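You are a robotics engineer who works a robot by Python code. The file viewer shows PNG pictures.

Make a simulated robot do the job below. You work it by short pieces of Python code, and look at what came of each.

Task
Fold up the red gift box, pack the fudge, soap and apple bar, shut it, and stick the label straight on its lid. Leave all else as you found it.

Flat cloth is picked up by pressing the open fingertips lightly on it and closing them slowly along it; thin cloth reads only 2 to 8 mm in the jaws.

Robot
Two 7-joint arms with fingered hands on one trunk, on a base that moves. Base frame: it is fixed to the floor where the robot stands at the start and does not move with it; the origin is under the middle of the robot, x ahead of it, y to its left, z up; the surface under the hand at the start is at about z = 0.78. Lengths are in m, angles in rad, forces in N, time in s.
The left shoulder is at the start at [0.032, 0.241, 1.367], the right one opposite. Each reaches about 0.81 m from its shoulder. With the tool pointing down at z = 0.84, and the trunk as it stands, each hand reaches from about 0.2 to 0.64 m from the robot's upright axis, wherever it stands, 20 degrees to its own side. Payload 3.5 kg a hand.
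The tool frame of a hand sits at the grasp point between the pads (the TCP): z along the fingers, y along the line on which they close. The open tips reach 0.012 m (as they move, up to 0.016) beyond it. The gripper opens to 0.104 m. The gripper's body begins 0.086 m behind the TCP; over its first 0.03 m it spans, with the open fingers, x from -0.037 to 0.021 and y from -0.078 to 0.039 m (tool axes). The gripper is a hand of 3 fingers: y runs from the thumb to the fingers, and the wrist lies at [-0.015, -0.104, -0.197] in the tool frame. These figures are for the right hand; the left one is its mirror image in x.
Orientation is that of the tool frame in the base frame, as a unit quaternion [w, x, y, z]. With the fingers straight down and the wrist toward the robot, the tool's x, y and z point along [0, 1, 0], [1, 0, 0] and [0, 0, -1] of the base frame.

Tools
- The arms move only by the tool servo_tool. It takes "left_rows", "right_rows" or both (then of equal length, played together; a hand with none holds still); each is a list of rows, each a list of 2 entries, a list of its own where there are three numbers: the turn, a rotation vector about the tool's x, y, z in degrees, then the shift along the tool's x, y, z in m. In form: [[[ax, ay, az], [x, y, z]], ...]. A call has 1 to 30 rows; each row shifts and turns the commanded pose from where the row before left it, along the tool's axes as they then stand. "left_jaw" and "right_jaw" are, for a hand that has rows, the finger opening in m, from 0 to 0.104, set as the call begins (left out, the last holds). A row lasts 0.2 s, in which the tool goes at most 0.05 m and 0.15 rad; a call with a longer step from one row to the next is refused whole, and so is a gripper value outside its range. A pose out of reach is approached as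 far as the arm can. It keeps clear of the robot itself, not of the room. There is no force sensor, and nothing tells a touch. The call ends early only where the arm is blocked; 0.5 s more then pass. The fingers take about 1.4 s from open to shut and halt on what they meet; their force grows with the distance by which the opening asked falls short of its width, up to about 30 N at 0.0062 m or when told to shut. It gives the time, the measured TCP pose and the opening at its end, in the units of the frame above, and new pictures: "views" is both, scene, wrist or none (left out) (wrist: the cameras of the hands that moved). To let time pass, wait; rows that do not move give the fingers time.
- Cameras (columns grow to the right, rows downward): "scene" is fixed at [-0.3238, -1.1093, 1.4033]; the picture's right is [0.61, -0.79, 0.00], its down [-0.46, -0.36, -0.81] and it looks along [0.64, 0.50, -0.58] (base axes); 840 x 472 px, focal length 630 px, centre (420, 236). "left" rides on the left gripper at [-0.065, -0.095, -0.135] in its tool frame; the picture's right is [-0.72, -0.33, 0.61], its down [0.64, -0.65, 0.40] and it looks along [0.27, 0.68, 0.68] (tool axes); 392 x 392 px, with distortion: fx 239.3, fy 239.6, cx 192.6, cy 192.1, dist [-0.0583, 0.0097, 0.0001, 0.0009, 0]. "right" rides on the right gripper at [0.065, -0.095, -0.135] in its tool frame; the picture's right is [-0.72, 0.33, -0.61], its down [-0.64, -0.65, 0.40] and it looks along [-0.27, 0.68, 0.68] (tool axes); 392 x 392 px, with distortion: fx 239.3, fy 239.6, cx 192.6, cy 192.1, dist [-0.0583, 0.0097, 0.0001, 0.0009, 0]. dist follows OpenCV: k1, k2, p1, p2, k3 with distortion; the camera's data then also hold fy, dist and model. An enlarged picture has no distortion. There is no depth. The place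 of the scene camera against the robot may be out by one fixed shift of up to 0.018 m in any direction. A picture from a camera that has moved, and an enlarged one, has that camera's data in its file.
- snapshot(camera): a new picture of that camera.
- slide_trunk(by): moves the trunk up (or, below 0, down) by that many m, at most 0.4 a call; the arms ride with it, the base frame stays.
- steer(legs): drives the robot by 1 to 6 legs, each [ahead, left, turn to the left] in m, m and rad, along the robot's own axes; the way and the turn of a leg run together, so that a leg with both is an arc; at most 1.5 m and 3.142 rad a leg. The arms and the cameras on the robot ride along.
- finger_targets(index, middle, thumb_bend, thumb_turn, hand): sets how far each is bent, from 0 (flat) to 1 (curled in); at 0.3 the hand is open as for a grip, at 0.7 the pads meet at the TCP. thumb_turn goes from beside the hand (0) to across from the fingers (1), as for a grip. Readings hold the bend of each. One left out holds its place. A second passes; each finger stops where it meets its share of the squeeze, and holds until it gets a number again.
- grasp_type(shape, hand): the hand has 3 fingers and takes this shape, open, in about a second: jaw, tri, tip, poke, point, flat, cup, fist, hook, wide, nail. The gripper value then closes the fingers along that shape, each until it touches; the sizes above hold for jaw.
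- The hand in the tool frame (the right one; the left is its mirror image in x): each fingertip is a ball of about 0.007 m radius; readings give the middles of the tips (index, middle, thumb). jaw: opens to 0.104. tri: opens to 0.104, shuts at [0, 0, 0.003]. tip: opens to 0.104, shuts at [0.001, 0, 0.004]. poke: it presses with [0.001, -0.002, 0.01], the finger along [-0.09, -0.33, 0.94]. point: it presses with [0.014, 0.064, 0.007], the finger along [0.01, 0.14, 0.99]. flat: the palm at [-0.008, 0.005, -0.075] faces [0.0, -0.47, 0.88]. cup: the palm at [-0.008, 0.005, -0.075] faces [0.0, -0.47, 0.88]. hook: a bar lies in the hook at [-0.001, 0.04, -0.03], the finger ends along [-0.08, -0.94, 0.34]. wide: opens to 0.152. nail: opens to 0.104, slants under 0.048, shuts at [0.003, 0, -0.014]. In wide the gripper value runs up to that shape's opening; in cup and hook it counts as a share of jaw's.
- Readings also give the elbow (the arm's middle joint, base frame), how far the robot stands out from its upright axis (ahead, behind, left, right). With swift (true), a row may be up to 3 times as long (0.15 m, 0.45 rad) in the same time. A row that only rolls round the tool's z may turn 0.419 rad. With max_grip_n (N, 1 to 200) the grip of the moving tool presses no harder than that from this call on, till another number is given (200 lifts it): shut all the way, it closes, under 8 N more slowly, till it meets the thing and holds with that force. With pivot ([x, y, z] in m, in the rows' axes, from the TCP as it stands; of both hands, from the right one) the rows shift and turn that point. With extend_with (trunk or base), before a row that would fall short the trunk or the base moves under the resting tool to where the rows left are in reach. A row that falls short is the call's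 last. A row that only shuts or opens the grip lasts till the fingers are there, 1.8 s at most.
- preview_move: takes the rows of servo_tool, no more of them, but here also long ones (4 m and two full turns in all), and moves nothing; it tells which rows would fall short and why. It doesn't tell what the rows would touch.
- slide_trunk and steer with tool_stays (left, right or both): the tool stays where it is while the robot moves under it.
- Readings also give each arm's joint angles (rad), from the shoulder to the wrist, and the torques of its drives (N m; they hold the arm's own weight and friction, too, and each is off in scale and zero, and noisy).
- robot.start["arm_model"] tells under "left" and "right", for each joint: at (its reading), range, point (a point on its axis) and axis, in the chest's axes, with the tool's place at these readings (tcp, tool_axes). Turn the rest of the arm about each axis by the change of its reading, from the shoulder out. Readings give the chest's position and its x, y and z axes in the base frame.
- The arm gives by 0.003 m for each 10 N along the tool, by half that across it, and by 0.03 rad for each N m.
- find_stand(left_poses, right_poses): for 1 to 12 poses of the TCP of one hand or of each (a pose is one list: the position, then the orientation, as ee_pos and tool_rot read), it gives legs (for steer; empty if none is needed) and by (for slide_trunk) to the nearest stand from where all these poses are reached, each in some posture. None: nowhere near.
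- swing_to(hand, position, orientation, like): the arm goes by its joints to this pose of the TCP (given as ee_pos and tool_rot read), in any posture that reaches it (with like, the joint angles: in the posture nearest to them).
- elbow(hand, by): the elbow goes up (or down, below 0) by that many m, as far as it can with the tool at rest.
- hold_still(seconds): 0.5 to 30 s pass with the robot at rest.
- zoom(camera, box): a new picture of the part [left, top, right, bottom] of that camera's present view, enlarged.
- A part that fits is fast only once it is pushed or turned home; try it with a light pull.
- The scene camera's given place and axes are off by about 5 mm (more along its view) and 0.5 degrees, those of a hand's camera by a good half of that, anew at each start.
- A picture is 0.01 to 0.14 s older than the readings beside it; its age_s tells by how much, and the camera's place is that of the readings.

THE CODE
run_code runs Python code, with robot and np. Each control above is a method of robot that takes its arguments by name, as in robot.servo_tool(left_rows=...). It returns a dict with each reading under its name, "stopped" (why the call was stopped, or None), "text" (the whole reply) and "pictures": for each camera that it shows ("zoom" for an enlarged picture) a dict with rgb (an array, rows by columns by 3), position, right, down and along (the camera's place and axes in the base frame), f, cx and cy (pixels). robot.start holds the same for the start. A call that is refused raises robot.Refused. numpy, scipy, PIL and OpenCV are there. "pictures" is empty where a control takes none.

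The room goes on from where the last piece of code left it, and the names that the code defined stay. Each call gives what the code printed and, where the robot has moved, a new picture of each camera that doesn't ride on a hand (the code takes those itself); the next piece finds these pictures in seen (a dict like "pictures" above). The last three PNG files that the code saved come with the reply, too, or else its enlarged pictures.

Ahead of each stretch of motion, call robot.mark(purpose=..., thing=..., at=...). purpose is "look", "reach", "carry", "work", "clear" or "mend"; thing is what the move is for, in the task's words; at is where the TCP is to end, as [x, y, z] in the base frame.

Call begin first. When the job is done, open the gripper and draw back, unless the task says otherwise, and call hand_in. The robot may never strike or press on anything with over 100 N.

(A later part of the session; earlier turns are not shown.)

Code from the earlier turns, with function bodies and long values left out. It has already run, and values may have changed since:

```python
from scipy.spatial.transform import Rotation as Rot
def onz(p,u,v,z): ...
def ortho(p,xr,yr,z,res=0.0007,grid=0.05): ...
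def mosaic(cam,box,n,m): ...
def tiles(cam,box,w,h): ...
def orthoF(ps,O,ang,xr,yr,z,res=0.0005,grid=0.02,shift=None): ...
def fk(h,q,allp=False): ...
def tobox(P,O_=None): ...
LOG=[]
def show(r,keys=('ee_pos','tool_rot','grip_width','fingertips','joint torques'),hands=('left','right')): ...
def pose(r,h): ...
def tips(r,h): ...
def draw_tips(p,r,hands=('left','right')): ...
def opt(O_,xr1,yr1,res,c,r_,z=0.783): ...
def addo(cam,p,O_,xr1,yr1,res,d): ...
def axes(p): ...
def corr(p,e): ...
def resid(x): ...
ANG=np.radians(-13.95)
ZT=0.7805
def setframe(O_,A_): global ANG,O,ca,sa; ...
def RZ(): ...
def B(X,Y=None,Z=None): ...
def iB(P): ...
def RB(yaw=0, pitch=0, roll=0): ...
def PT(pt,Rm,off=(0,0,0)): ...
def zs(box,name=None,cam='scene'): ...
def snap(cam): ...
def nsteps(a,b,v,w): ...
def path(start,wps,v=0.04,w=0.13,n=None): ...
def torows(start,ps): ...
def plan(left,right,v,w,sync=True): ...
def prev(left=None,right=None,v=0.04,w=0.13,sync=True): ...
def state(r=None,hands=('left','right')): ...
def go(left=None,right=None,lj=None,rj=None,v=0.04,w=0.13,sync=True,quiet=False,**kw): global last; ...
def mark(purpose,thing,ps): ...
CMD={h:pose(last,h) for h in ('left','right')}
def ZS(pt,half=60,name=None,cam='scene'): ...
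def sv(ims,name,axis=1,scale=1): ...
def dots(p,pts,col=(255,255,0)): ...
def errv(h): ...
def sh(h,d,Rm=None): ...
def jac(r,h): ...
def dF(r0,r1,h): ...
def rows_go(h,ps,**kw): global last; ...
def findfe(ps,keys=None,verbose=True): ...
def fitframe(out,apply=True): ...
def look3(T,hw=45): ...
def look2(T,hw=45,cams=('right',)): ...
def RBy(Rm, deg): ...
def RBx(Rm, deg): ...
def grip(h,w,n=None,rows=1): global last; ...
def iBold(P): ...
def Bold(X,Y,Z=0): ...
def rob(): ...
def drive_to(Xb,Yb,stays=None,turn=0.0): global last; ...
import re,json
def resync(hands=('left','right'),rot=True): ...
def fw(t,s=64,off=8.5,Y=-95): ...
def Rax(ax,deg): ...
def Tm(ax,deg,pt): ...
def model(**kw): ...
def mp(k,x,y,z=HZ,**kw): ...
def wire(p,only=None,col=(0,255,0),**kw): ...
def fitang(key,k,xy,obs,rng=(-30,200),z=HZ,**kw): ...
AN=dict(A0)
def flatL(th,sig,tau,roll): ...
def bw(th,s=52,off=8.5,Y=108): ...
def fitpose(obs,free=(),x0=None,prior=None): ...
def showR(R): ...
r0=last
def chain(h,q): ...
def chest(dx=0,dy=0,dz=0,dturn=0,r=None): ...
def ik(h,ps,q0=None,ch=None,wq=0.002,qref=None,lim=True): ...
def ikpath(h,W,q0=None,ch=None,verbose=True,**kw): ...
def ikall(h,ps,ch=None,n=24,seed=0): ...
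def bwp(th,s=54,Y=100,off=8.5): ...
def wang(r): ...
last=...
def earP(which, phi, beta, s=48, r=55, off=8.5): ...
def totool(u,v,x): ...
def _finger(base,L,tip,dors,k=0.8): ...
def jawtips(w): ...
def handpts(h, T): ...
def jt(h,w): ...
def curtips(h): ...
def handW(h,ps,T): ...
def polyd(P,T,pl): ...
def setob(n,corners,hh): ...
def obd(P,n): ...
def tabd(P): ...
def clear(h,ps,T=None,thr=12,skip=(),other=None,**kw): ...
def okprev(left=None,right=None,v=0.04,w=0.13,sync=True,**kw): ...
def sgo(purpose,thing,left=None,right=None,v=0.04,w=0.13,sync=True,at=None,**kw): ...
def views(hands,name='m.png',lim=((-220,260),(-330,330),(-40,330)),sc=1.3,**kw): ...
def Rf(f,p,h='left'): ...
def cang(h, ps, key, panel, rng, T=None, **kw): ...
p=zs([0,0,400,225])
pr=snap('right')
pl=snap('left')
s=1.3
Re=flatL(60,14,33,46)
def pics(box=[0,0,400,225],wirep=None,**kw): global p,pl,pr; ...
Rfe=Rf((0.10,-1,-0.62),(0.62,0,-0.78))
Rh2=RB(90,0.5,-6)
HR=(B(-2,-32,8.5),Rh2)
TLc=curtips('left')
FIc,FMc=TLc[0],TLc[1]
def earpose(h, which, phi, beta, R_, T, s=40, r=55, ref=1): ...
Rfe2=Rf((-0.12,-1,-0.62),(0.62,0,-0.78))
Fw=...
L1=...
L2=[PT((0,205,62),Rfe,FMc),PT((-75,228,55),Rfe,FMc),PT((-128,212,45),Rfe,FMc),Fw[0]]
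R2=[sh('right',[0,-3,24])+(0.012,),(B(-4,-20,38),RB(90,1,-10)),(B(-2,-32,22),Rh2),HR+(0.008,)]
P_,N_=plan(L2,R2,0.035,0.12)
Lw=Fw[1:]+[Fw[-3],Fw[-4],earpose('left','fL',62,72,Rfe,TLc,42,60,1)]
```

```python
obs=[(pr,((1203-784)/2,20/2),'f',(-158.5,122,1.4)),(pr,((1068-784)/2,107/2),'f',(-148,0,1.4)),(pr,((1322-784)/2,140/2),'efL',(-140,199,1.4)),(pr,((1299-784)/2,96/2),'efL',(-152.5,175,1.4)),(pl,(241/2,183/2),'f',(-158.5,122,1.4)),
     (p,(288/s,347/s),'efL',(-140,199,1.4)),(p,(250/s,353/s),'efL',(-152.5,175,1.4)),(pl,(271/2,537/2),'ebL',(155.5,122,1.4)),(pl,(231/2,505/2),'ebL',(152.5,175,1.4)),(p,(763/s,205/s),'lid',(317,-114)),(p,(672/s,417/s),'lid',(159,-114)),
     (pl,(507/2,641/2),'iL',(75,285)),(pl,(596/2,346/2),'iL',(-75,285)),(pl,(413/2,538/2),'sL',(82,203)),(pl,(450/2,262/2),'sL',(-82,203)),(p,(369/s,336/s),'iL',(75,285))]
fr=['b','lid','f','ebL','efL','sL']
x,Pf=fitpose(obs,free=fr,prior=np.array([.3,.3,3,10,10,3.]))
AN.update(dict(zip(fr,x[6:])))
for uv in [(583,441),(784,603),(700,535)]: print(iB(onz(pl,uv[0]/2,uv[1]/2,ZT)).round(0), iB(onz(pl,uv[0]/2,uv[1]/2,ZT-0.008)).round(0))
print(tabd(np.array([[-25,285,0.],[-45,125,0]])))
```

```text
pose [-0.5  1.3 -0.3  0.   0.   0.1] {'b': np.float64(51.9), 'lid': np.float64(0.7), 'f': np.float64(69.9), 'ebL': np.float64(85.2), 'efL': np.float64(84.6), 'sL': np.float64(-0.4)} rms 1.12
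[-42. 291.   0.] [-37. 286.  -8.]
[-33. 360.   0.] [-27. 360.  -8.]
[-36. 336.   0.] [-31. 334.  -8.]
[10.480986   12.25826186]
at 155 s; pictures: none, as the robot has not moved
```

```python
E0=B(-43,290,0); E1=B(-86,-294,0)
Rp=RB(81.7,0,-2)
R1=[(B(-5,-30,21),Rh2,0.012),(B(-45,-17,19),Rp),(B(-68,-12,18.5),Rp,0.02),(B(-97,-9,18.5),Rp,0.012)]
for ps in R1: print(clear('right',ps,jt('right',0.08)))
HLr=RB(-90,0.5,4)
print(showR(HLr),clear('left',(B(6,42,13),HLr),jt('left',0.06),thr=20))
L1=[PT((-45,190,110),Rf((0.05,-1,-0.9),(0.4,0,-0.9)),FMc),(B(-5,235,150),RB(-82,-8,6))]
for ps in L1: print(clear('left',ps,thr=25,other=(R1[1],None)))
ikpath('left',L1+[(B(-16,42,120),RB(-94,0,4)),(B(-16,42,10),RB(-94,0,4))]); ikpath('right',R1)
okprev(left=L1,right=R1,v=0.03)
```

```text
{'floor': 't3 7', 'table': 't3 10'}
{'floor': 'i3 5', 'table': 'i3 8'}
{'floor': 'i3 5', 'f': 't3 2', 'table': 'm3 8'}
{'floor': 'm3 5', 'f': 't1 -13'}
x[1.   0.   0.07] y[-0.   -1.    0.01] z[ 0.07 -0.01 -1.  ] {'floor': 't3 -1', 'table': 't3 2'}
{}
{}
 q [ 0.16  0.78 -0.01  2.23  1.15 -1.58 -1.33] e 0.0 elbow [-306.  478.  217.] wrist [-80. 354. 329.]
 q [ 0.49  0.56 -0.16  2.07  1.1  -1.82 -0.74] e 0.0 elbow [-226.  417.  202.] wrist [-22. 309. 360.]
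 q [ 0.6   0.19 -0.5   1.88  0.92 -1.69 -0.75] e 0.0 elbow [-194.  301.  178.] wrist [ -7. 146. 318.]
 q [ 0.47  0.21 -0.55  1.66  0.86 -1.42 -0.97] e 0.0 elbow [-231.  307.  158.] wrist [ -7. 146. 208.]
 q [ 1.81  0.2  -2.56  1.6   0.36  0.16  1.  ] e 0.0 elbow [ -99. -277.  443.] wrist [ -10. -136.  218.]
 q [ 1.79  0.24 -2.5   1.76  0.41 -0.05  1.06] e 0.0 elbow [-101. -287.  437.] wrist [ -52. -122.  217.]
 q [ 1.76  0.27 -2.46  1.85  0.39 -0.14  1.05] e 0.0 elbow [-103. -295.  430.] wrist [ -75. -117.  216.]
 q [ 1.73  0.31 -2.43  1.95  0.35 -0.25  1.05] e 0.0 elbow [-107. -305.  420.] wrist [-104. -114.  216.]
8 rows: every row is in reach
at 155 s; pictures: scene
```

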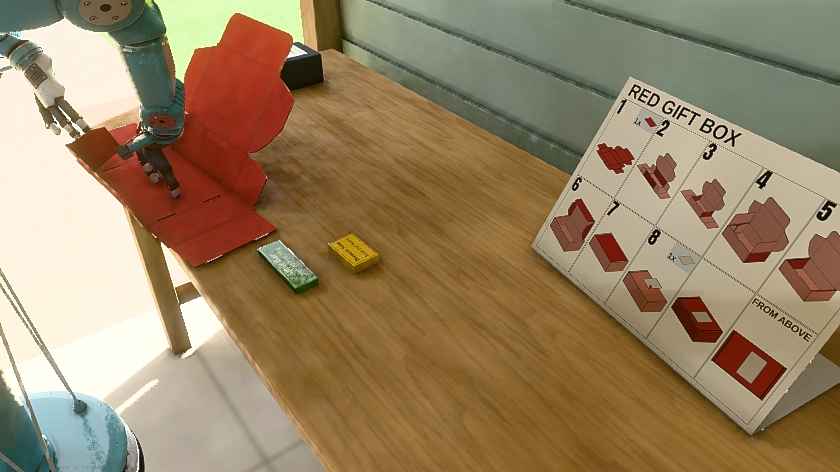

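```python
sgo('work','red gift box blank',left=L1,right=R1,rj=0.08,v=0.03,at=R1[-1])
mark('reach','floor of the red gift box',(B(-16,42,10),HLr))
last=robot.grasp_type(shape='jaw',hand='left'); LOG.append(last); state()
setframe(B(-22,0,0)[:2],ANG+np.radians(-4.65))
fe=findfe(tiles('scene',[90,125,280,280],140,79)+[snap('right'),snap('left')])
pics(wirep=['f','efL','floor','ebL','sL','iL','sR','iR','b'])
```

```text
8 rows: every row is in reach
t 157.7 stopped None
  left tcp [ -4.4 234.2 149.6] err [ 0.6 -0.8 -0.4] rot err [-0.4 -0.1 -0.1] w 0.0557 elbow [-225.  447.  224.]
    tips box [[-3.0, 134.8, 159.7], [21.4, 132.2, 152.5], [-46.9, 184.9, 183.5]] tool [[-11.5, 96.2, -24.3], [11.4, 103.4, -15.6], [-45.3, 37.3, -44.1]]
    q [0.522, 0.686, -0.255, 2.072, 1.187, -1.689, -0.684] tau [8.13, 5.15, 4.05, 2.67, 0.45, 0.4, 0.08]
  right tcp [-95.7  -8.6  18.3] err [ 1.3  0.4 -0.2] rot err [-0.1  0.   0. ] w 0.0797 elbow [-107. -309.  419.]
    tips box [[-94.6, 39.3, 14.4], [-77.7, 36.1, 14.9], [-103.5, -56.0, 15.0]] tool [[6.0, 47.6, 3.8], [-11.2, 46.9, 3.8], [1.0, -48.0, 3.2]]
    q [1.726, 0.311, -2.421, 1.948, 0.37, -0.248, 1.028] tau [10.9, -0.67, 3.79, 1.82, -0.09, 0.4, 0.16]
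t 158.6 stopped None
  left tcp [ -4.5 234.2 149.4] err [ 0.5 -0.8 -0.6] rot err [-0.4 -0.1 -0.1] w 0.0973 elbow [-225.  447.  224.]
    tips box [[-1.3, 172.4, 138.9], [15.9, 177.0, 139.0], [-16.6, 287.3, 153.7]] tool [[-6.6, 62.3, 1.6], [11.0, 60.5, 3.6], [-4.0, -54.5, 2.5]]
    q [0.522, 0.686, -0.257, 2.072, 1.187, -1.689, -0.684] tau [8.82, 4.49, 3.69, 2.53, 0.29, 0.42, 0.07]
  right tcp [-95.9  -8.6  18.1] err [ 1.1  0.4 -0.4] rot err [-0.1  0.   0. ] w 0.077 elbow [-108. -309.  417.]
    tips box [[-94.8, 39.4, 14.2], [-77.9, 36.2, 14.7], [-102.7, -56.1, 15.4]] tool [[6.0, 47.6, 3.8], [-11.2, 46.9, 3.8], [-0.1, -48.0, 2.6]]
    q [1.726, 0.312, -2.421, 1.948, 0.37, -0.25, 1.028] tau [11.03, -0.15, 3.95, 1.71, -0.06, 0.29, 0.2]
{'sRF': [2.1, -2.2], 'tRB': [6.5, 1.5], 'tRF': [6.5, -0.1]}
at 159 s; pictures: scene, s.png, h.png
```

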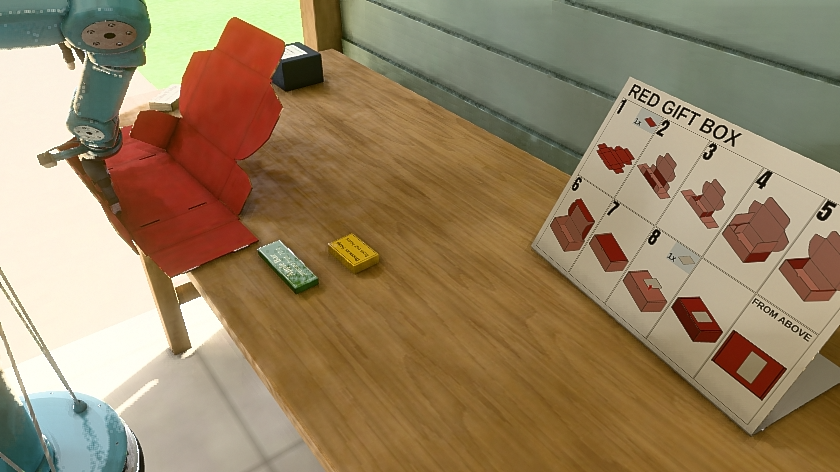

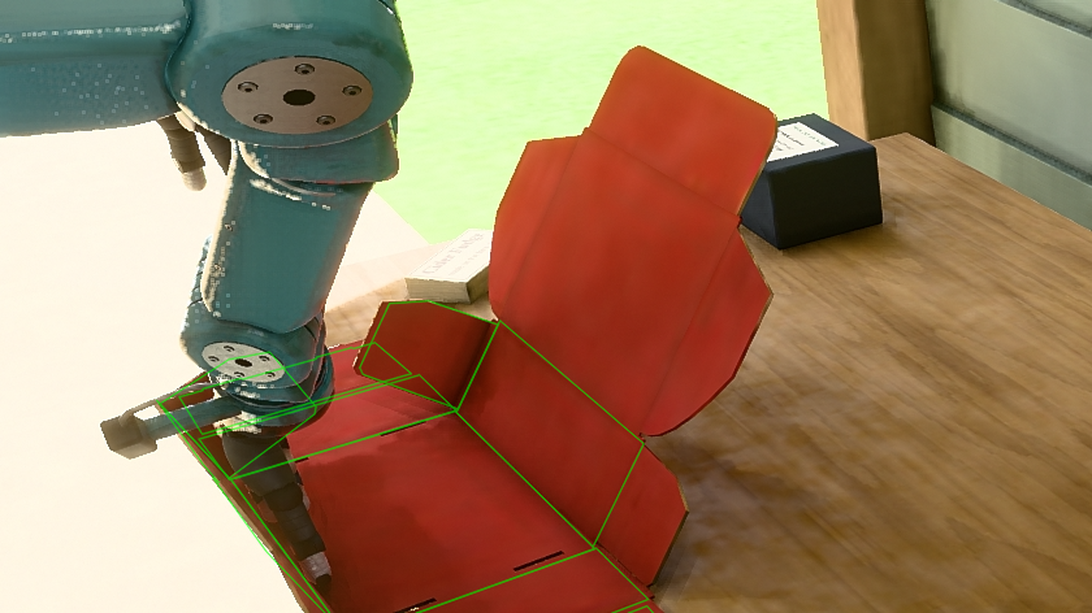

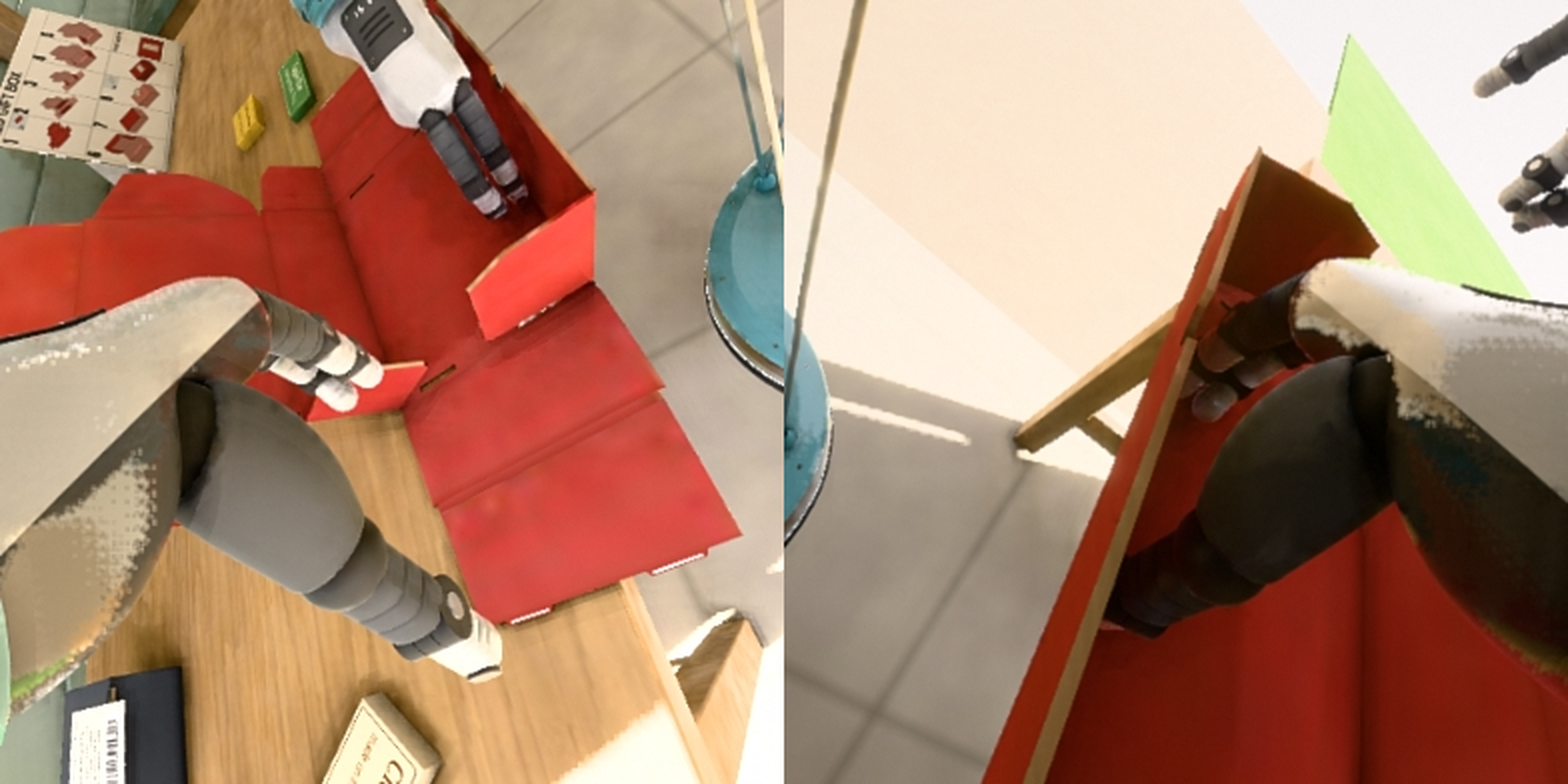

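```python
def refit(obs,free=(),apply=True,flat=True):
    x,Pf=fitpose(obs,free=list(free),prior=np.array([.02,.02,5,20,20,.05]) if flat else None)
    if apply: setframe(B(x[0],x[1],0)[:2],ANG+np.radians(x[5])); AN.update(dict(zip(free,x[6:])))
    return x
obs=[(pl,(437/2,376/2),'floor',(43,118.6)),(pl,(361/2,186/2),'floor',(43,-118.6)),(pl,(741/2,536/2),'iL',(-75,285)),(pl,(664/2,387/2),'sL',(-82,203)),(pl,(434/2,509/2),'sL',(82,203)),(pl,(678/2,565/2),'iL',(-43,286.5)),(pl,(531/2,616/2),'iL',(43,286.5)),
     (p,(539/s,561/s),'floor',(43,-118.6)),(p,(404/s,428/s),'floor',(43,118.6)),(pl,(594/2,190/2),'f',(-158.5,122,1.4)),(p,(739/s,220/s),'lid',(317,-114)),(p,(645/s,436/s),'lid',(159,-114))]
refit(obs,['f','b'])
for uv in [(635,583),(735,780)]: print(iB(onz(pl,uv[0]/2,uv[1]/2,ZT-0.004)).round(0))
print(iB(E0).round(0),iB(E1).round(0),rob())
q_=zs([120,200,260,300]); sv([dots(q_,[iB(E1),iB(E1+(E1-E0)*0.1),iB(E1-(E1-E0)*0.05)])],'s.png',scale=1.2)
```

```text
pose [-1.4  1.8 -0.2 -0.   0.   1.5] {'f': np.float64(68.5), 'b': np.float64(50.8)} rms 1.37
[-18. 289.  -4.]
[-19. 377.  -4.]
[-36. 287.   0.] [ -47. -299.    0.] (array([-412.,    9.]), np.float64(-1.3))
at 159 s; pictures: s.png
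```

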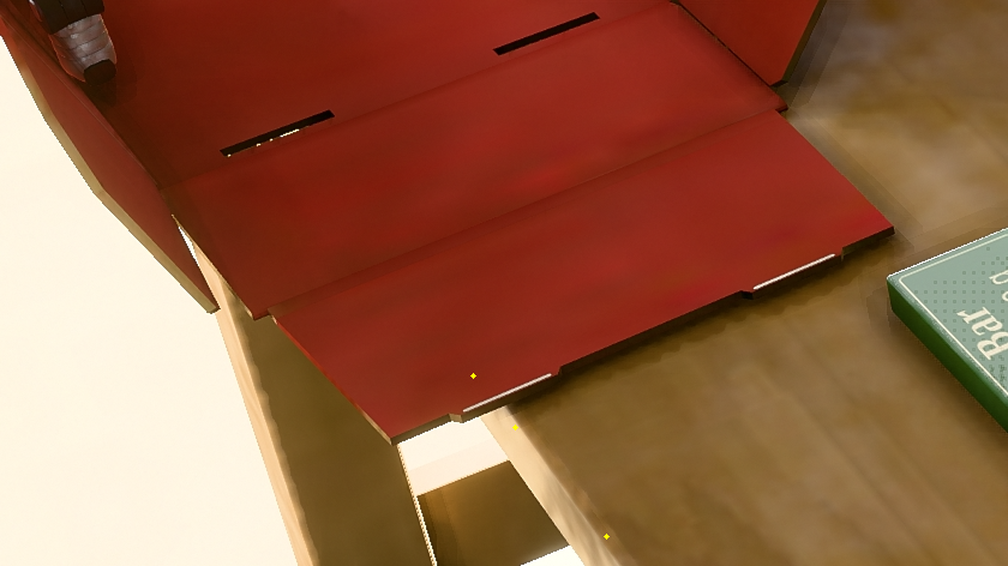

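```python
E0=B(-19,290,0); E1=B(-45,-299,0)
My=np.diag([1,-1,1.]); Mx=np.diag([-1,1,1.])
def mirR(R): return RZ()@My@RZ().T@R@Mx
def mir(ps): return (B(iB(ps[0])*[1,-1,1]),mirR(ps[1]))+tuple(ps[2:])
AN.update(efR=-9,ebR=0,lid=0)
TR=np.array([(12,95.4,-25),(-10.6,105.5,-19.7),(47,40,-50)])
HLr=RB(-90,0.5,4); HL=(B(14,42,8.5),HLr)
ReR=mirR(flatL(52,10,33,42))
Bw=[earpose('right','bR',phi,b_,ReR,TR,s_,r_,1) for phi,b_,s_,r_ in [(-8,50,52,44),(15,53,48,48),(38,55,44,54),(62,55,40,56),(90,53,36,58),(120,50,32,60),(148,48,30,60),(166,47,30,60)]]
pre=PT((135,-225,62),ReR,TR[1]); pre0=PT((90,-240,125),ReR,TR[1])
for ps in [pre0,pre]+Bw: print(iB(ps[0]+ps[1]@TR[1]/1000).round(0),cang('right',ps,'ebR','ebR',np.arange(178,-40,-2),TR),clear('right',ps,TR,skip=('ebR',),other=(HL,jt('left',0.06))))
Rw=[(B(-62,-16,40),RB(83,0,-3),0.025),(B(-35,-70,125),RB(85,0,-8)),(B(20,-230,140),RB(85,0,-22)),pre0]
print(iB(pre0[0]).round(0),showR(ReR),clear('right',pre0,jt('right',0.08),thr=30))
ikpath('right',Rw+[pre]+Bw)
Lw=[(B(-5,215,150),RB(-85,-6,5)),(B(8,95,140),RB(-90,-2,4)),(B(14,45,85),HLr),(B(14,42,24),HLr),HL+(0.008,)]
P_,N_=plan(Lw,Rw,0.04,0.12)
for a_,b_ in zip(P_['left'],P_['right']): print(clear('left',a_,jt('left',0.07),other=(b_,None),thr=20),clear('right',b_,thr=10))
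okprev(left=Lw,right=Rw)
```

```text
[  90. -240.  125.] None {}
[ 135. -225.   62.] None {}
[ 140. -162.   20.] (np.int64(-10), 'm2', [149.0, -185.0, -7.0]) {'table': 'i3 5'}
[ 113. -173.   37.] (np.int64(16), 'm2', [146.0, -195.0, -7.0]) {}
[  85. -171.   52.] (np.int64(40), 'm2', [132.0, -191.0, -8.0]) {}
[  67. -156.   60.] (np.int64(62), 'm3', [118.0, -180.0, -6.0]) {}
[  56. -130.   65.] (np.int64(90), 'm3', [115.0, -181.0, -7.0]) {}
[ 59. -99.  62.] (np.int64(120), 'm3', [114.0, -182.0, -7.0]) {}
[ 72. -76.  50.] (np.int64(148), 'm3', [113.0, -181.0, -6.0]) {}
[ 85. -66.  39.] (np.int64(168), 'm3', [112.0, -181.0, -7.0]) {}
[ 152. -328.  118.] x[-0.63 -0.52 -0.57] y[-0.55  0.82 -0.14] z[ 0.54  0.22 -0.81] {}
 q [ 1.79  0.32 -2.42  1.99  0.4  -0.27  1.05] e 0.0 elbow [ -68. -315.  439.] wrist [ -70. -120.  238.]
 q [ 2.16  0.44 -2.56  2.15  0.43 -0.13  1.03] e 0.0 elbow [-100. -350.  535.] wrist [ -57. -173.  322.]
 q [ 2.01  1.17 -2.33  2.09  1.67 -0.39 -0.9 ] e 0.3 elbow [-227. -503.  456.] wrist [ -49. -328.  329.]
 q [ 1.5   0.89 -1.73  1.02  2.43 -1.16 -2.6 ] e 0.2 elbow [-155. -451.  387.] wrist [ 111. -450.  301.]
 q [ 1.34  0.44 -1.66  0.22  2.5  -1.37 -2.89] e 2.8 elbow [ -93. -339.  331.] wrist [ 153. -434.  239.]
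 q [ 1.28  0.32 -1.65  0.2   2.5  -1.25 -2.87] e 3.7 elbow [ -91. -304.  309.] wrist [ 157. -370.  197.]
 q [ 1.32  0.61 -1.7   0.75  2.46 -1.06 -2.7 ] e 0.1 elbow [-118. -386.  333.] wrist [ 135. -383.  213.]
 q [ 1.36  0.77 -1.73  1.06  2.41 -0.95 -2.58] e 0.0 elbow [-140. -426.  350.] wrist [ 107. -381.  228.]
 q [ 1.39  0.84 -1.77  1.24  2.37 -0.86 -2.49] e 0.0 elbow [-151. -441.  360.] wrist [  88. -366.  236.]
 q [ 1.42  0.84 -1.8   1.35  2.33 -0.78 -2.4 ] e 0.0 elbow [-151. -442.  366.] wrist [  78. -341.  241.]
 q [ 1.43  0.78 -1.82  1.37  2.3  -0.72 -2.33] e 0.0 elbow [-139. -429.  364.] wrist [  80. -310.  238.]
 q [ 1.41  0.69 -1.82  1.28  2.31 -0.71 -2.34] e 0.0 elbow [-124. -407.  354.] wrist [  94. -286.  225.]
 q [ 1.38  0.62 -1.79  1.17  2.33 -0.73 -2.37] e 0.0 elbow [-115. -389.  344.] wrist [ 106. -276.  214.]
{} {}
{} {}
{} {}
{} {}
{} {}
{} {}
{} {}
{} {}
{} {}
{} {}
{} {}
{} {}
{'floor': 't3 16', 'table': 't3 19'} {}
{'floor': 't3 7', 'table': 't3 9'} {}
{'floor': 't3 0', 'table': 't3 3'} {}
{'floor': 't3 -4', 'table': 't3 -1'} {}
{'floor': 't3 -5', 'table': 't3 -2'} {}
18 rows: every row is in reach
at 159 s; pictures: scene
```

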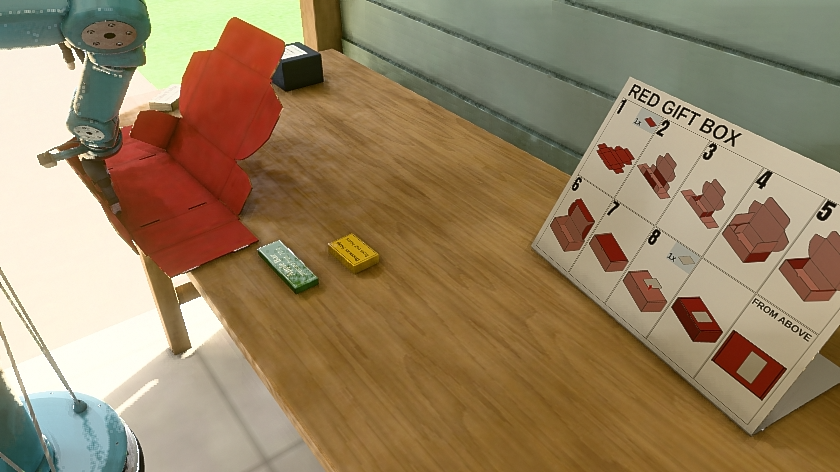

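```python
ReR=mirR(flatL(52,22,30,40))
Bw=[earpose('right','bR',phi,b_,ReR,TR,s_,r_,1) for phi,b_,s_,r_ in [(0,50,50,58),(18,53,48,52),(40,55,44,54),(62,55,40,56),(90,53,36,58),(120,50,32,60),(148,48,30,60),(166,47,30,60)]]
pre=PT((122,-216,36),ReR,TR[1]); pre0=PT((85,-235,105),ReR,TR[1])
for ps in [pre0,pre]+Bw: print(iB(ps[0]+ps[1]@TR[1]/1000).round(0),cang('right',ps,'ebR','ebR',np.arange(178,-40,-2),TR),clear('right',ps,TR,skip=('ebR',),other=(HL,jt('left',0.06))))
RfeR=mirR(Rf((0.10,-1,-0.62),(0.62,0,-0.78))); RfeR1=mirR(Rf((0,-1,-0.62),(0.62,0,-0.78))); RfeR2=mirR(Rf((-0.12,-1,-0.62),(0.62,0,-0.78)))
FwR=[earpose('right','fR',phi,b_,R_,TR,s_,r_,ref) for phi,b_,s_,r_,ref,R_ in [(-24,69,50,48,1,RfeR),(10,72,48,50,1,RfeR),(40,73,46,54,1,RfeR),(70,71,43,56,1,RfeR),(100,69,36,57,1,RfeR1),(130,66,26,60,0,RfeR2),(150,65,25,60,0,RfeR2),(166,64,25,60,0,RfeR2)]]
for ps in FwR: print(iB(ps[0]+ps[1]@TR[1]/1000).round(0),cang('right',ps,'efR','efR',np.arange(178,-40,-2),TR),clear('right',ps,TR,skip=('efR',),other=(HL,jt('left',0.06)),ebR=85))
def RfR(hd,d,roll=0):
    h_=np.radians(hd); d_=np.radians(d); f_=np.array([np.cos(h_)*np.cos(d_),np.sin(h_)*np.cos(d_),-np.sin(d_)])
    p_=Rot.from_rotvec(f_*np.radians(roll)).apply([0,0,-1.])
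    return mirR(Rf(f_*[1,-1,1],p_*[1,-1,1]))
Sw=[PT(pt,RfR(*o),TR[1]) for pt,o in [((-108,-222,35),(60,20)),((-106,-228,-13),(47,9)),((-62,-190,-13),(45,8)),((-60,-190,10),(48,8)),((-45,-183,32),(60,8)),((-28,-165,53),(75,10)),((-20,-139,65),(85,15)),((-20,-113,66),(88,20))]]
for ps in Sw:
    c1=cang('right',ps,'sR','sR',np.arange(130,-10,-2),TR); c2=cang('right',ps,'sR','iR',np.arange(130,-10,-2),TR)
    print(c1,c2,clear('right',ps,TR,skip=('sR','iR','mR'),other=(HL,jt('left',0.06)),ebR=85,efR=85))
Rw=[(B(-62,-16,40),RB(83,0,-3),0.025),(B(-35,-70,125),RB(85,0,-8)),(B(30,-220,130),RB(80,0,-20)),pre0]
ikpath('right',Rw+[pre]+Bw[::2]+FwR[::2]+Sw)
def prevlong(h,W):
    t=robot.preview_move(**{h+'_rows':torows(CMD[h],[w_[:2] for w_ in W])})['text']; print(t.split('\n')[0])
prevlong('right',Rw+[pre]+Bw[::2]+FwR[::2]+Sw)
```

```text
[  85. -235.  105.] None {}
[ 122. -216.   36.] None {}
[ 135. -180.   21.] (np.int64(-2), 'm2', [145.0, -199.0, -6.0]) {'table': 'i3 7'}
[ 113. -178.   37.] (np.int64(18), 'm2', [144.0, -199.0, -6.0]) {}
[  85. -171.   52.] (np.int64(42), 'm2', [130.0, -192.0, -8.0]) {}
[  67. -156.   60.] (np.int64(62), 'm3', [118.0, -180.0, -6.0]) {}
[  56. -130.   65.] (np.int64(90), 'm3', [115.0, -181.0, -7.0]) {}
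[ 59. -99.  62.] (np.int64(120), 'm3', [114.0, -182.0, -7.0]) {}
[ 72. -76.  50.] (np.int64(148), 'm3', [113.0, -181.0, -6.0]) {}
[ 85. -66.  39.] (np.int64(168), 'm3', [112.0, -181.0, -7.0]) {}
[-130. -160.   36.] (np.int64(-24), 'm2', [-150.0, -183.0, -8.0]) {}
[ -96. -173.   47.] (np.int64(12), 'm3', [-129.0, -172.0, -6.0]) {}
[ -67. -169.   54.] (np.int64(42), 'm3', [-125.0, -178.0, -6.0]) {}
[ -48. -149.   58.] (np.int64(70), 'm3', [-122.0, -180.0, -6.0]) {}
[ -40. -120.   56.] (np.int64(100), 'm3', [-116.0, -179.0, -7.0]) {}
[-30. -70.  53.] (np.int64(130), 'i3', [-109.0, -181.0, -6.0]) {}
[-43. -55.  47.] (np.int64(150), 'i3', [-108.0, -181.0, -6.0]) {}
[-57. -46.  41.] (np.int64(166), 'i3', [-108.0, -182.0, -5.0]) {'f': 't3 7'}
None None {}
None None {}
(np.int64(4), 'm2', [-76.0, -205.0, -7.0]) (np.int64(6), 'm2', [-80.0, -210.0, -7.0]) {}
(np.int64(20), 'm2', [-68.0, -202.0, -8.0]) (np.int64(20), 'm2', [-77.0, -214.0, -6.0]) {}
(np.int64(36), 'i3', [-70.0, -189.0, -6.0]) (np.int64(34), 'm2', [-54.0, -212.0, -6.0]) {}
(np.int64(58), 'm3', [-28.0, -190.0, -5.0]) (np.int64(54), 'm2', [-31.0, -205.0, -6.0]) {}
(np.int64(84), 'm3', [-20.0, -190.0, -6.0]) (np.int64(74), 'm2', [-20.0, -203.0, -3.0]) {'efR': 'm3 2'}
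(np.int64(108), 'm3', [-20.0, -190.0, -7.0]) (np.int64(92), 'm2', [-20.0, -205.0, -7.0]) {'efR': 'i3 -7'}
 q [ 1.79  0.32 -2.42  1.99  0.4  -0.27  1.05] e 0.0 elbow [ -68. -315.  439.] wrist [ -70. -120.  238.]
 q [ 2.16  0.44 -2.56  2.15  0.43 -0.13  1.03] e 0.0 elbow [-100. -350.  535.] wrist [ -57. -173.  322.]
 q [ 2.15  0.99 -2.57  2.07  1.54 -0.21 -0.58] e 0.5 elbow [-192. -478.  489.] wrist [ -41. -313.  320.]
 q [ 1.6   1.06 -1.9   1.39  2.35 -0.79 -2.38] e 0.1 elbow [-194. -484.  405.] wrist [  58. -433.  294.]
 q [ 1.39  0.83 -1.82  1.05  2.45 -0.78 -2.55] e 0.0 elbow [-150. -439.  358.] wrist [  95. -414.  225.]
 q [ 1.37  0.73 -1.82  1.    2.45 -0.74 -2.52] e 0.0 elbow [-133. -416.  347.] wrist [ 108. -378.  210.]
 q [ 1.51  0.92 -1.95  1.42  2.32 -0.58 -2.32] e 0.0 elbow [-165. -460.  383.] wrist [  58. -369.  241.]
 q [ 1.64  0.93 -2.11  1.64  2.18 -0.43 -2.08] e 0.0 elbow [-164. -462.  406.] wrist [  29. -329.  254.]
 q [ 1.64  0.75 -2.16  1.58  2.16 -0.33 -1.96] e 0.0 elbow [-126. -423.  402.] wrist [  45. -274.  238.]
 q [ 1.24  1.46 -2.03  2.23  1.06 -0.18 -1.28] e 0.4 elbow [-318. -529.  394.] wrist [-185. -363.  213.]
 q [ 1.31  1.39 -1.92  2.09  1.59 -0.29 -1.68] e 0.1 elbow [-293. -525.  392.] wrist [-122. -372.  231.]
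 q [ 1.36  1.19 -1.89  2.01  1.57 -0.37 -1.58] e 0.0 elbow [-237. -504.  377.] wrist [ -73. -327.  234.]
 q [ 1.35  0.97 -1.88  1.95  1.46 -0.4  -1.43] e 0.0 elbow [-186. -469.  358.] wrist [ -50. -264.  225.]
 q [ 0.75  1.56 -1.68  2.06  2.86 -0.18 -2.16] e 2.2 elbow [-349. -533.  403.] wrist [-219. -427.  179.]
 q [-0.59  1.07 -0.31  1.81  2.86 -0.33 -2.4 ] e 0.1 elbow [-443. -490.  297.] wrist [-278. -420.   82.]
 q [-0.34  1.03 -0.52  1.83  2.83 -0.18 -2.33] e 0.0 elbow [-417. -481.  270.] wrist [-242. -377.   78.]
 q [-0.32  1.13 -0.54  1.89  2.85 -0.18 -2.28] e 0.0 elbow [-402. -497.  292.] wrist [-230. -386.  101.]
 q [ 0.04  1.23 -0.79  1.81  2.62 -0.38 -2.  ] e 0.1 elbow [-354. -509.  310.] wrist [-171. -410.  123.]
 q [ 0.41  1.17 -0.94  1.69  2.29 -0.7  -1.7 ] e 0.0 elbow [-309. -502.  303.] wrist [ -90. -414.  153.]
 q [ 0.64  1.09 -1.02  1.67  2.06 -0.88 -1.5 ] e 0.0 elbow [-271. -490.  299.] wrist [ -37. -385.  187.]
 q [ 0.74  1.05 -1.08  1.74  1.88 -0.91 -1.3 ] e 0.0 elbow [-252. -482.  298.] wrist [ -24. -348.  209.]
every row is in reach
at 159 s; pictures: scene
```

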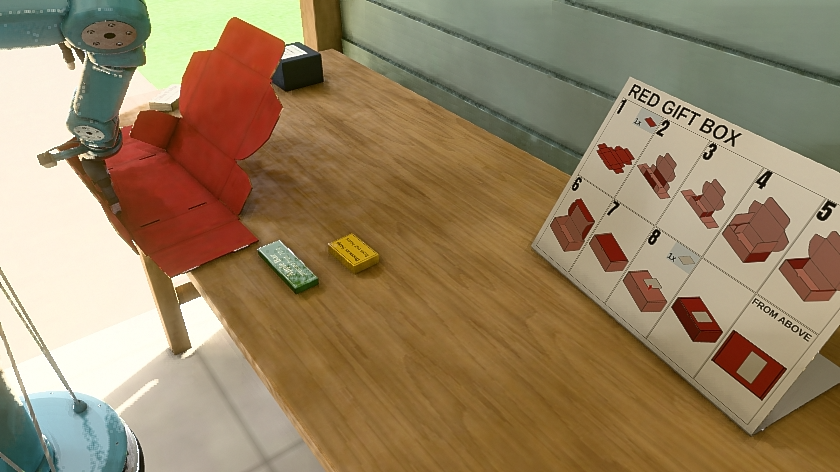

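```python
r0=last
sgo('reach','right back ear of the red gift box',left=Lw,right=Rw,lj=0.06,at=Bw[0])
last=robot.finger_targets(index=0,middle=0,thumb_bend=0.95,thumb_turn=0.15,hand='right'); LOG.append(last); state(hands=('right',))
TR=curtips('right')
fe=findfe(tiles('scene',[90,125,280,280],140,79)+[snap('right'),snap('left')])
pics([0,30,400,255],wirep=['f','efR','floor','ebR','sR','iR','b'])
```

```text
18 rows: every row is in reach
t 163.1 stopped None
  left tcp [14.4 40.6 13.7] err [ 0.4 -1.4  5.2] rot err [0.  0.2 0.2] w 0.06 elbow [-208.  312.  170.]
    tips box [[8.6, 2.6, 9.8], [26.1, 3.2, 10.7], [14.8, 78.7, 10.0]] tool [[-5.9, 38.0, 3.8], [11.6, 37.3, 4.2], [0.0, -38.1, 3.4]]
    q [0.539, 0.281, -0.651, 1.646, 0.939, -1.339, -0.908] tau [6.25, 1.18, 1.15, 0.96, -0.32, 0.01, -0.04]
  right tcp [ 127.7 -332.1  106.2] err [-1.9  1.1 -0.8] rot err [-0.6 -0.1  0.1] w 0.0815 elbow [-198. -489.  398.]
    tips box [[107.6, -291.6, 89.6], [119.8, -284.8, 99.7], [148.4, -375.2, 113.7]] tool [[6.0, 47.6, 3.8], [-11.2, 46.9, 3.8], [0.0, -48.3, 3.6]]
    q [1.541, 1.068, -1.822, 1.391, 2.309, -0.812, -2.361] tau [11.11, 1.13, 4.91, 1.32, 0.34, 0.2, 0.16]
t 164.4 stopped None
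  right tcp [ 127.4 -332.   106.4] err [-2.2  1.2 -0.6] rot err [-0.4  0.2  0.3] w 0.0523 elbow [-200. -484.  395.]
    tips box [[70.1, -252.6, 98.1], [91.9, -242.3, 101.5], [75.8, -319.8, 103.9]] tool [[10.6, 94.9, -23.2], [-10.9, 95.3, -11.8], [32.1, 31.0, -28.9]]
    q [1.545, 1.07, -1.826, 1.396, 2.306, -0.806, -2.354] tau [10.75, 0.67, 5.13, 1.04, 0.43, 0.11, 0.19]
{'sRF': [-0.4, -3.1], 'tRB': [0.2, -1.6]}
at 164 s; pictures: scene, s.png, h.png
```

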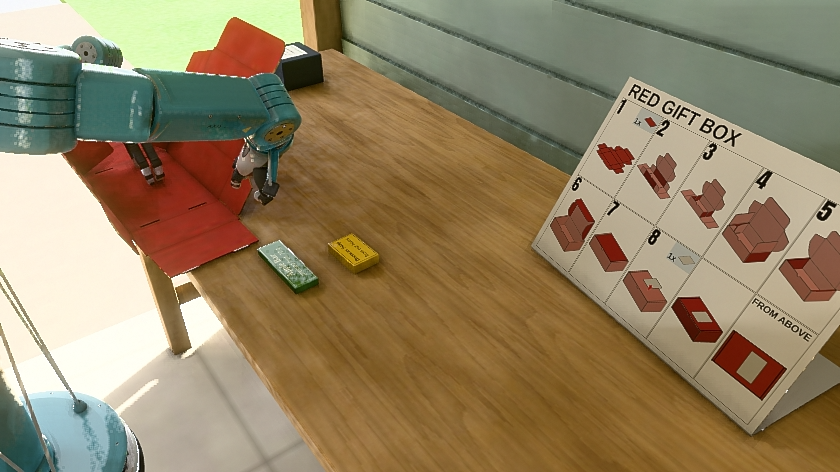

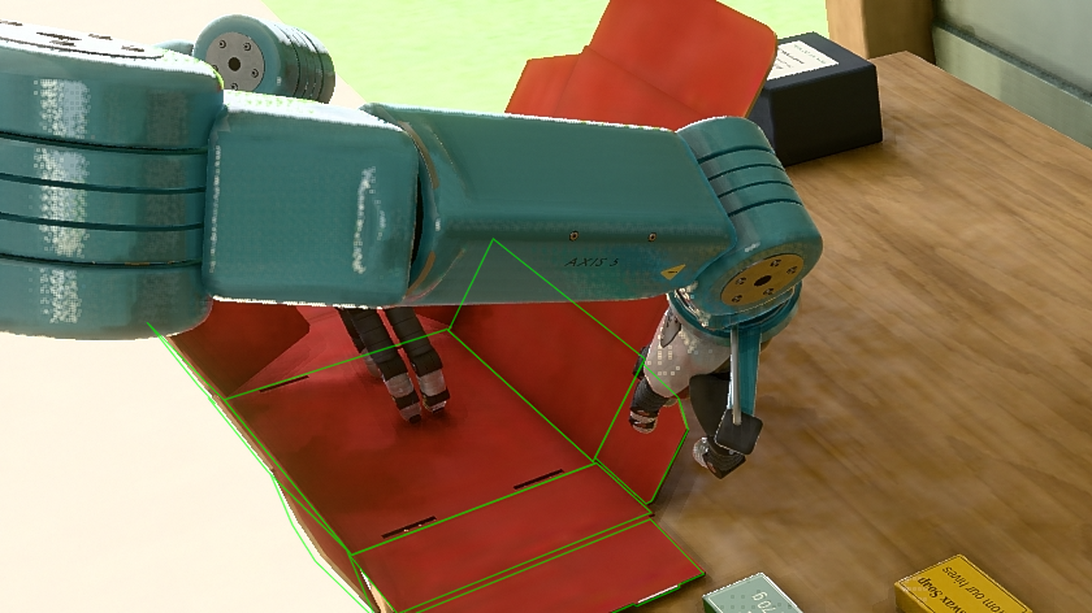

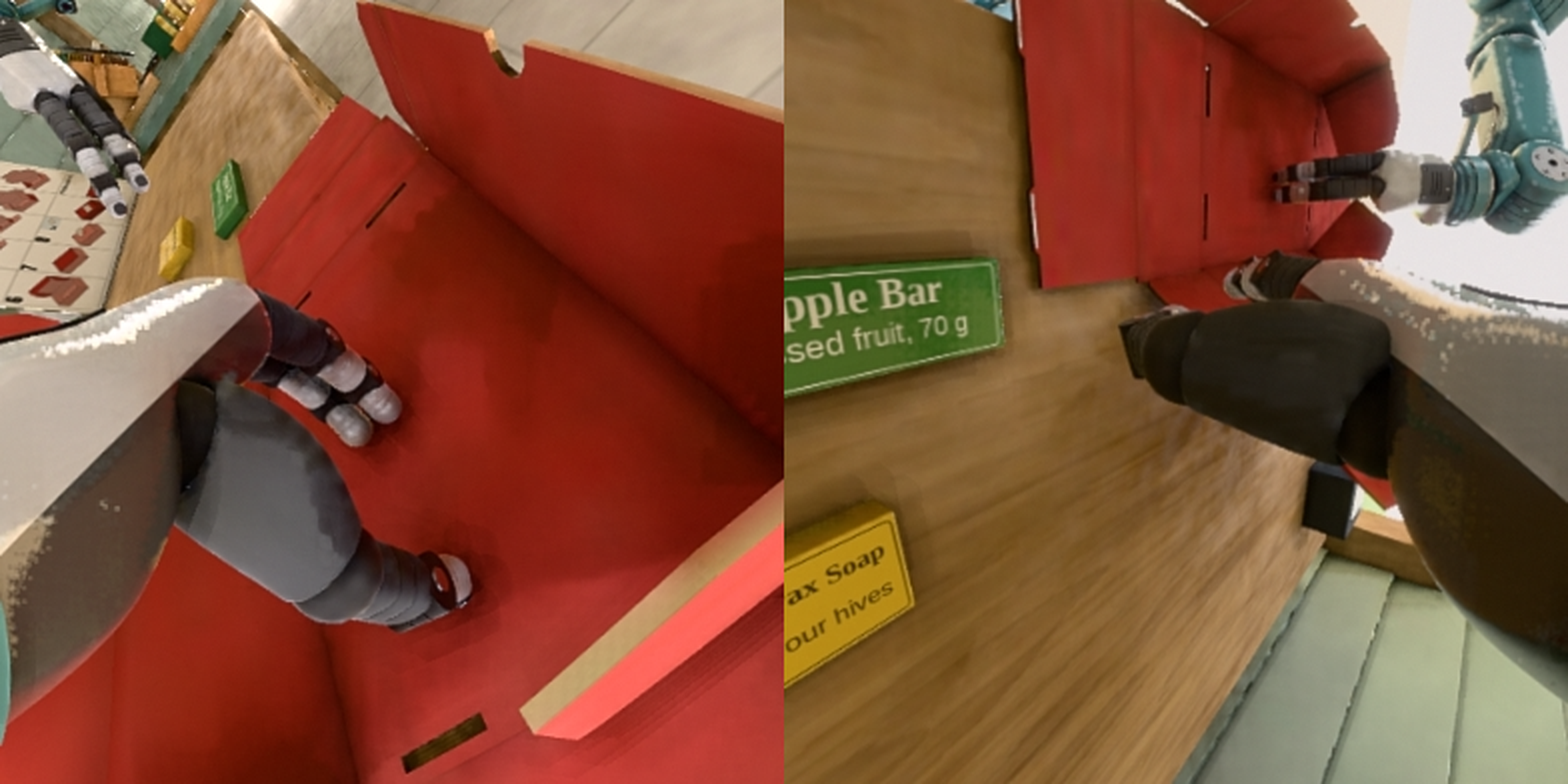

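```python
def tipsnow(h):
    r=robot.preview_move(**{h+'_rows':[[[0,0,0],[0,0,0]]]})
    m=re.search(h+r' fingertips at the last pose[^:]*: (\[\[.*\]\])',r['text']); T=np.array(json.loads(m.group(1)))
    return (T-CMD[h][0])@CMD[h][1]*1000
print(last['right_bend'],tipsnow('right').round(1))
TR=tipsnow('right')
setframe(B(0,-1.5,0)[:2],ANG)
Bw=[earpose('right','bR',phi,b_,ReR,TR,s_,r_,1) for phi,b_,s_,r_ in [(0,50,52,60),(18,53,49,54),(40,55,44,54),(62,55,40,56),(90,53,36,58),(120,50,32,60),(148,48,30,60),(166,47,30,60)]]
pre=PT((128,-218,38),ReR,TR[1])
for ps in [pre]+Bw: print(iB(ps[0]+ps[1]@TR[1]/1000).round(0),cang('right',ps,'ebR','ebR',np.arange(178,-40,-2),TR),clear('right',ps,TR,skip=('ebR',),other=(pose(last,'left'),None)))
P_,N_=plan(None,[pre]+Bw[:2],0.02,0.12)
for ps in P_['right']: print(clear('right',ps,TR))
```

```text
[0.02, 0.07, 1.0, 0.4] [[ 12.5  95.7 -23.1]
 [ -9.3  96.5 -11. ]
 [ 33.9  31.5 -29.6]]
[ 128. -218.   38.] None {}
[ 139. -182.   21.] (np.int64(-2), 'm2', [146.0, -197.0, -6.0]) {'table': 'i3 10'}
[ 117. -182.   35.] (np.int64(18), 'm2', [144.0, -198.0, -6.0]) {}
[  88. -174.   50.] (np.int64(40), 'm2', [133.0, -198.0, -6.0]) {}
[  67. -157.   60.] (np.int64(62), 'm2', [124.0, -195.0, -7.0]) {}
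[  56. -130.   65.] (np.int64(90), 'm3', [115.0, -181.0, -7.0]) {}
[ 59. -99.  62.] (np.int64(120), 'm3', [114.0, -182.0, -7.0]) {}
[ 72. -76.  50.] (np.int64(148), 'm3', [113.0, -181.0, -6.0]) {}
[ 85. -66.  39.] (np.int64(168), 'm3', [112.0, -181.0, -7.0]) {}
{}
{}
{}
{}
{'ebR': 'm2 8'}
{'ebR': 'm2 2', 'table': 'i3 12'}
{'ebR': 'm2 -3'}
{'ebR': 'm3 -8'}
at 164 s; pictures: scene
```

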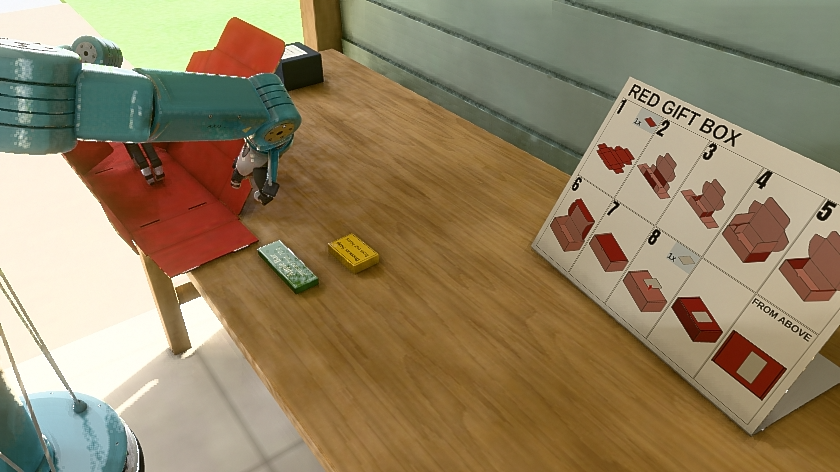

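```python
Rw=[pre]+[b_+(0.018,) for b_ in Bw[:-1]]+[Bw[-1]+(0.008,),Bw[-3],Bw[-4],earpose('right','bR',62,51,ReR,TR,38,62,1)]
sgo('work','right back ear of the red gift box',right=Rw,v=0.028,w=0.12,at=Bw[-1])
AN.update(ebR=85); TR=curtips('right')
pics([0,30,400,255],wirep=['f','efR','floor','ebR','sR','iR','b'])
FwR=[earpose('right','fR',phi,b_,R_,TR,s_,r_,ref) for phi,b_,s_,r_,ref,R_ in [(-24,69,50,48,1,RfeR),(10,72,48,50,1,RfeR),(40,73,46,54,1,RfeR),(70,71,43,56,1,RfeR),(100,69,36,57,0,RfeR1),(130,66,26,60,0,RfeR2),(150,65,25,60,0,RfeR2),(166,64,25,60,0,RfeR2)]]
for ps in FwR: print(iB(ps[0]+ps[1]@TR[1]/1000).round(0),cang('right',ps,'efR','efR',np.arange(178,-40,-2),TR),clear('right',ps,TR,skip=('efR',),other=(pose(last,'left'),None)))
R2=[PT((5,-205,62),RfeR,TR[1]),PT((-75,-230,55),RfeR,TR[1]),PT((-133,-214,43),RfeR,TR[1]),FwR[0]]
P_,N_=plan(None,R2,0.035,0.12)
for ps in P_['right']: print(clear('right',ps,TR))
```

```text
22 rows: every row is in reach
t 169.4 stopped None
  right tcp [ 101.2 -247.8   69.8] err [-1.6  2.2 -0.1] rot err [-0.1 -0.   0.4] w 0.056 elbow [-181. -472.  390.]
    tips box [[43.0, -167.3, 61.2], [56.9, -147.7, 68.4], [26.0, -236.4, 70.2]] tool [[10.9, 96.2, -23.9], [-11.3, 107.1, -19.7], [46.9, 38.2, -46.0]]
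    q [1.524, 1.0, -1.927, 1.62, 2.107, -0.532, -2.084] tau [10.93, 0.11, 4.84, 1.77, 0.28, 0.29, 0.25]
[-134. -158.   35.] (np.int64(-24), 'm2', [-151.0, -190.0, -6.0]) {}
[ -96. -173.   47.] (np.int64(12), 'm3', [-129.0, -172.0, -6.0]) {}
[ -67. -169.   54.] (np.int64(42), 'm3', [-125.0, -178.0, -6.0]) {}
[ -48. -149.   58.] (np.int64(70), 'm3', [-122.0, -180.0, -6.0]) {}
[ -23. -117.   64.] (np.int64(100), 'm3', [-118.0, -199.0, -7.0]) {}
[-31. -70.  53.] (np.int64(130), 'i3', [-109.0, -181.0, -6.0]) {}
[-44. -54.  47.] (np.int64(150), 'i3', [-108.0, -181.0, -6.0]) {}
[-58. -46.  41.] (np.int64(166), 'i3', [-108.0, -182.0, -5.0]) {'f': 't3 10'}
{}
{}
{}
{}
{}
{}
{}
{}
{}
at 169 s; pictures: scene, s.png, h.png
```

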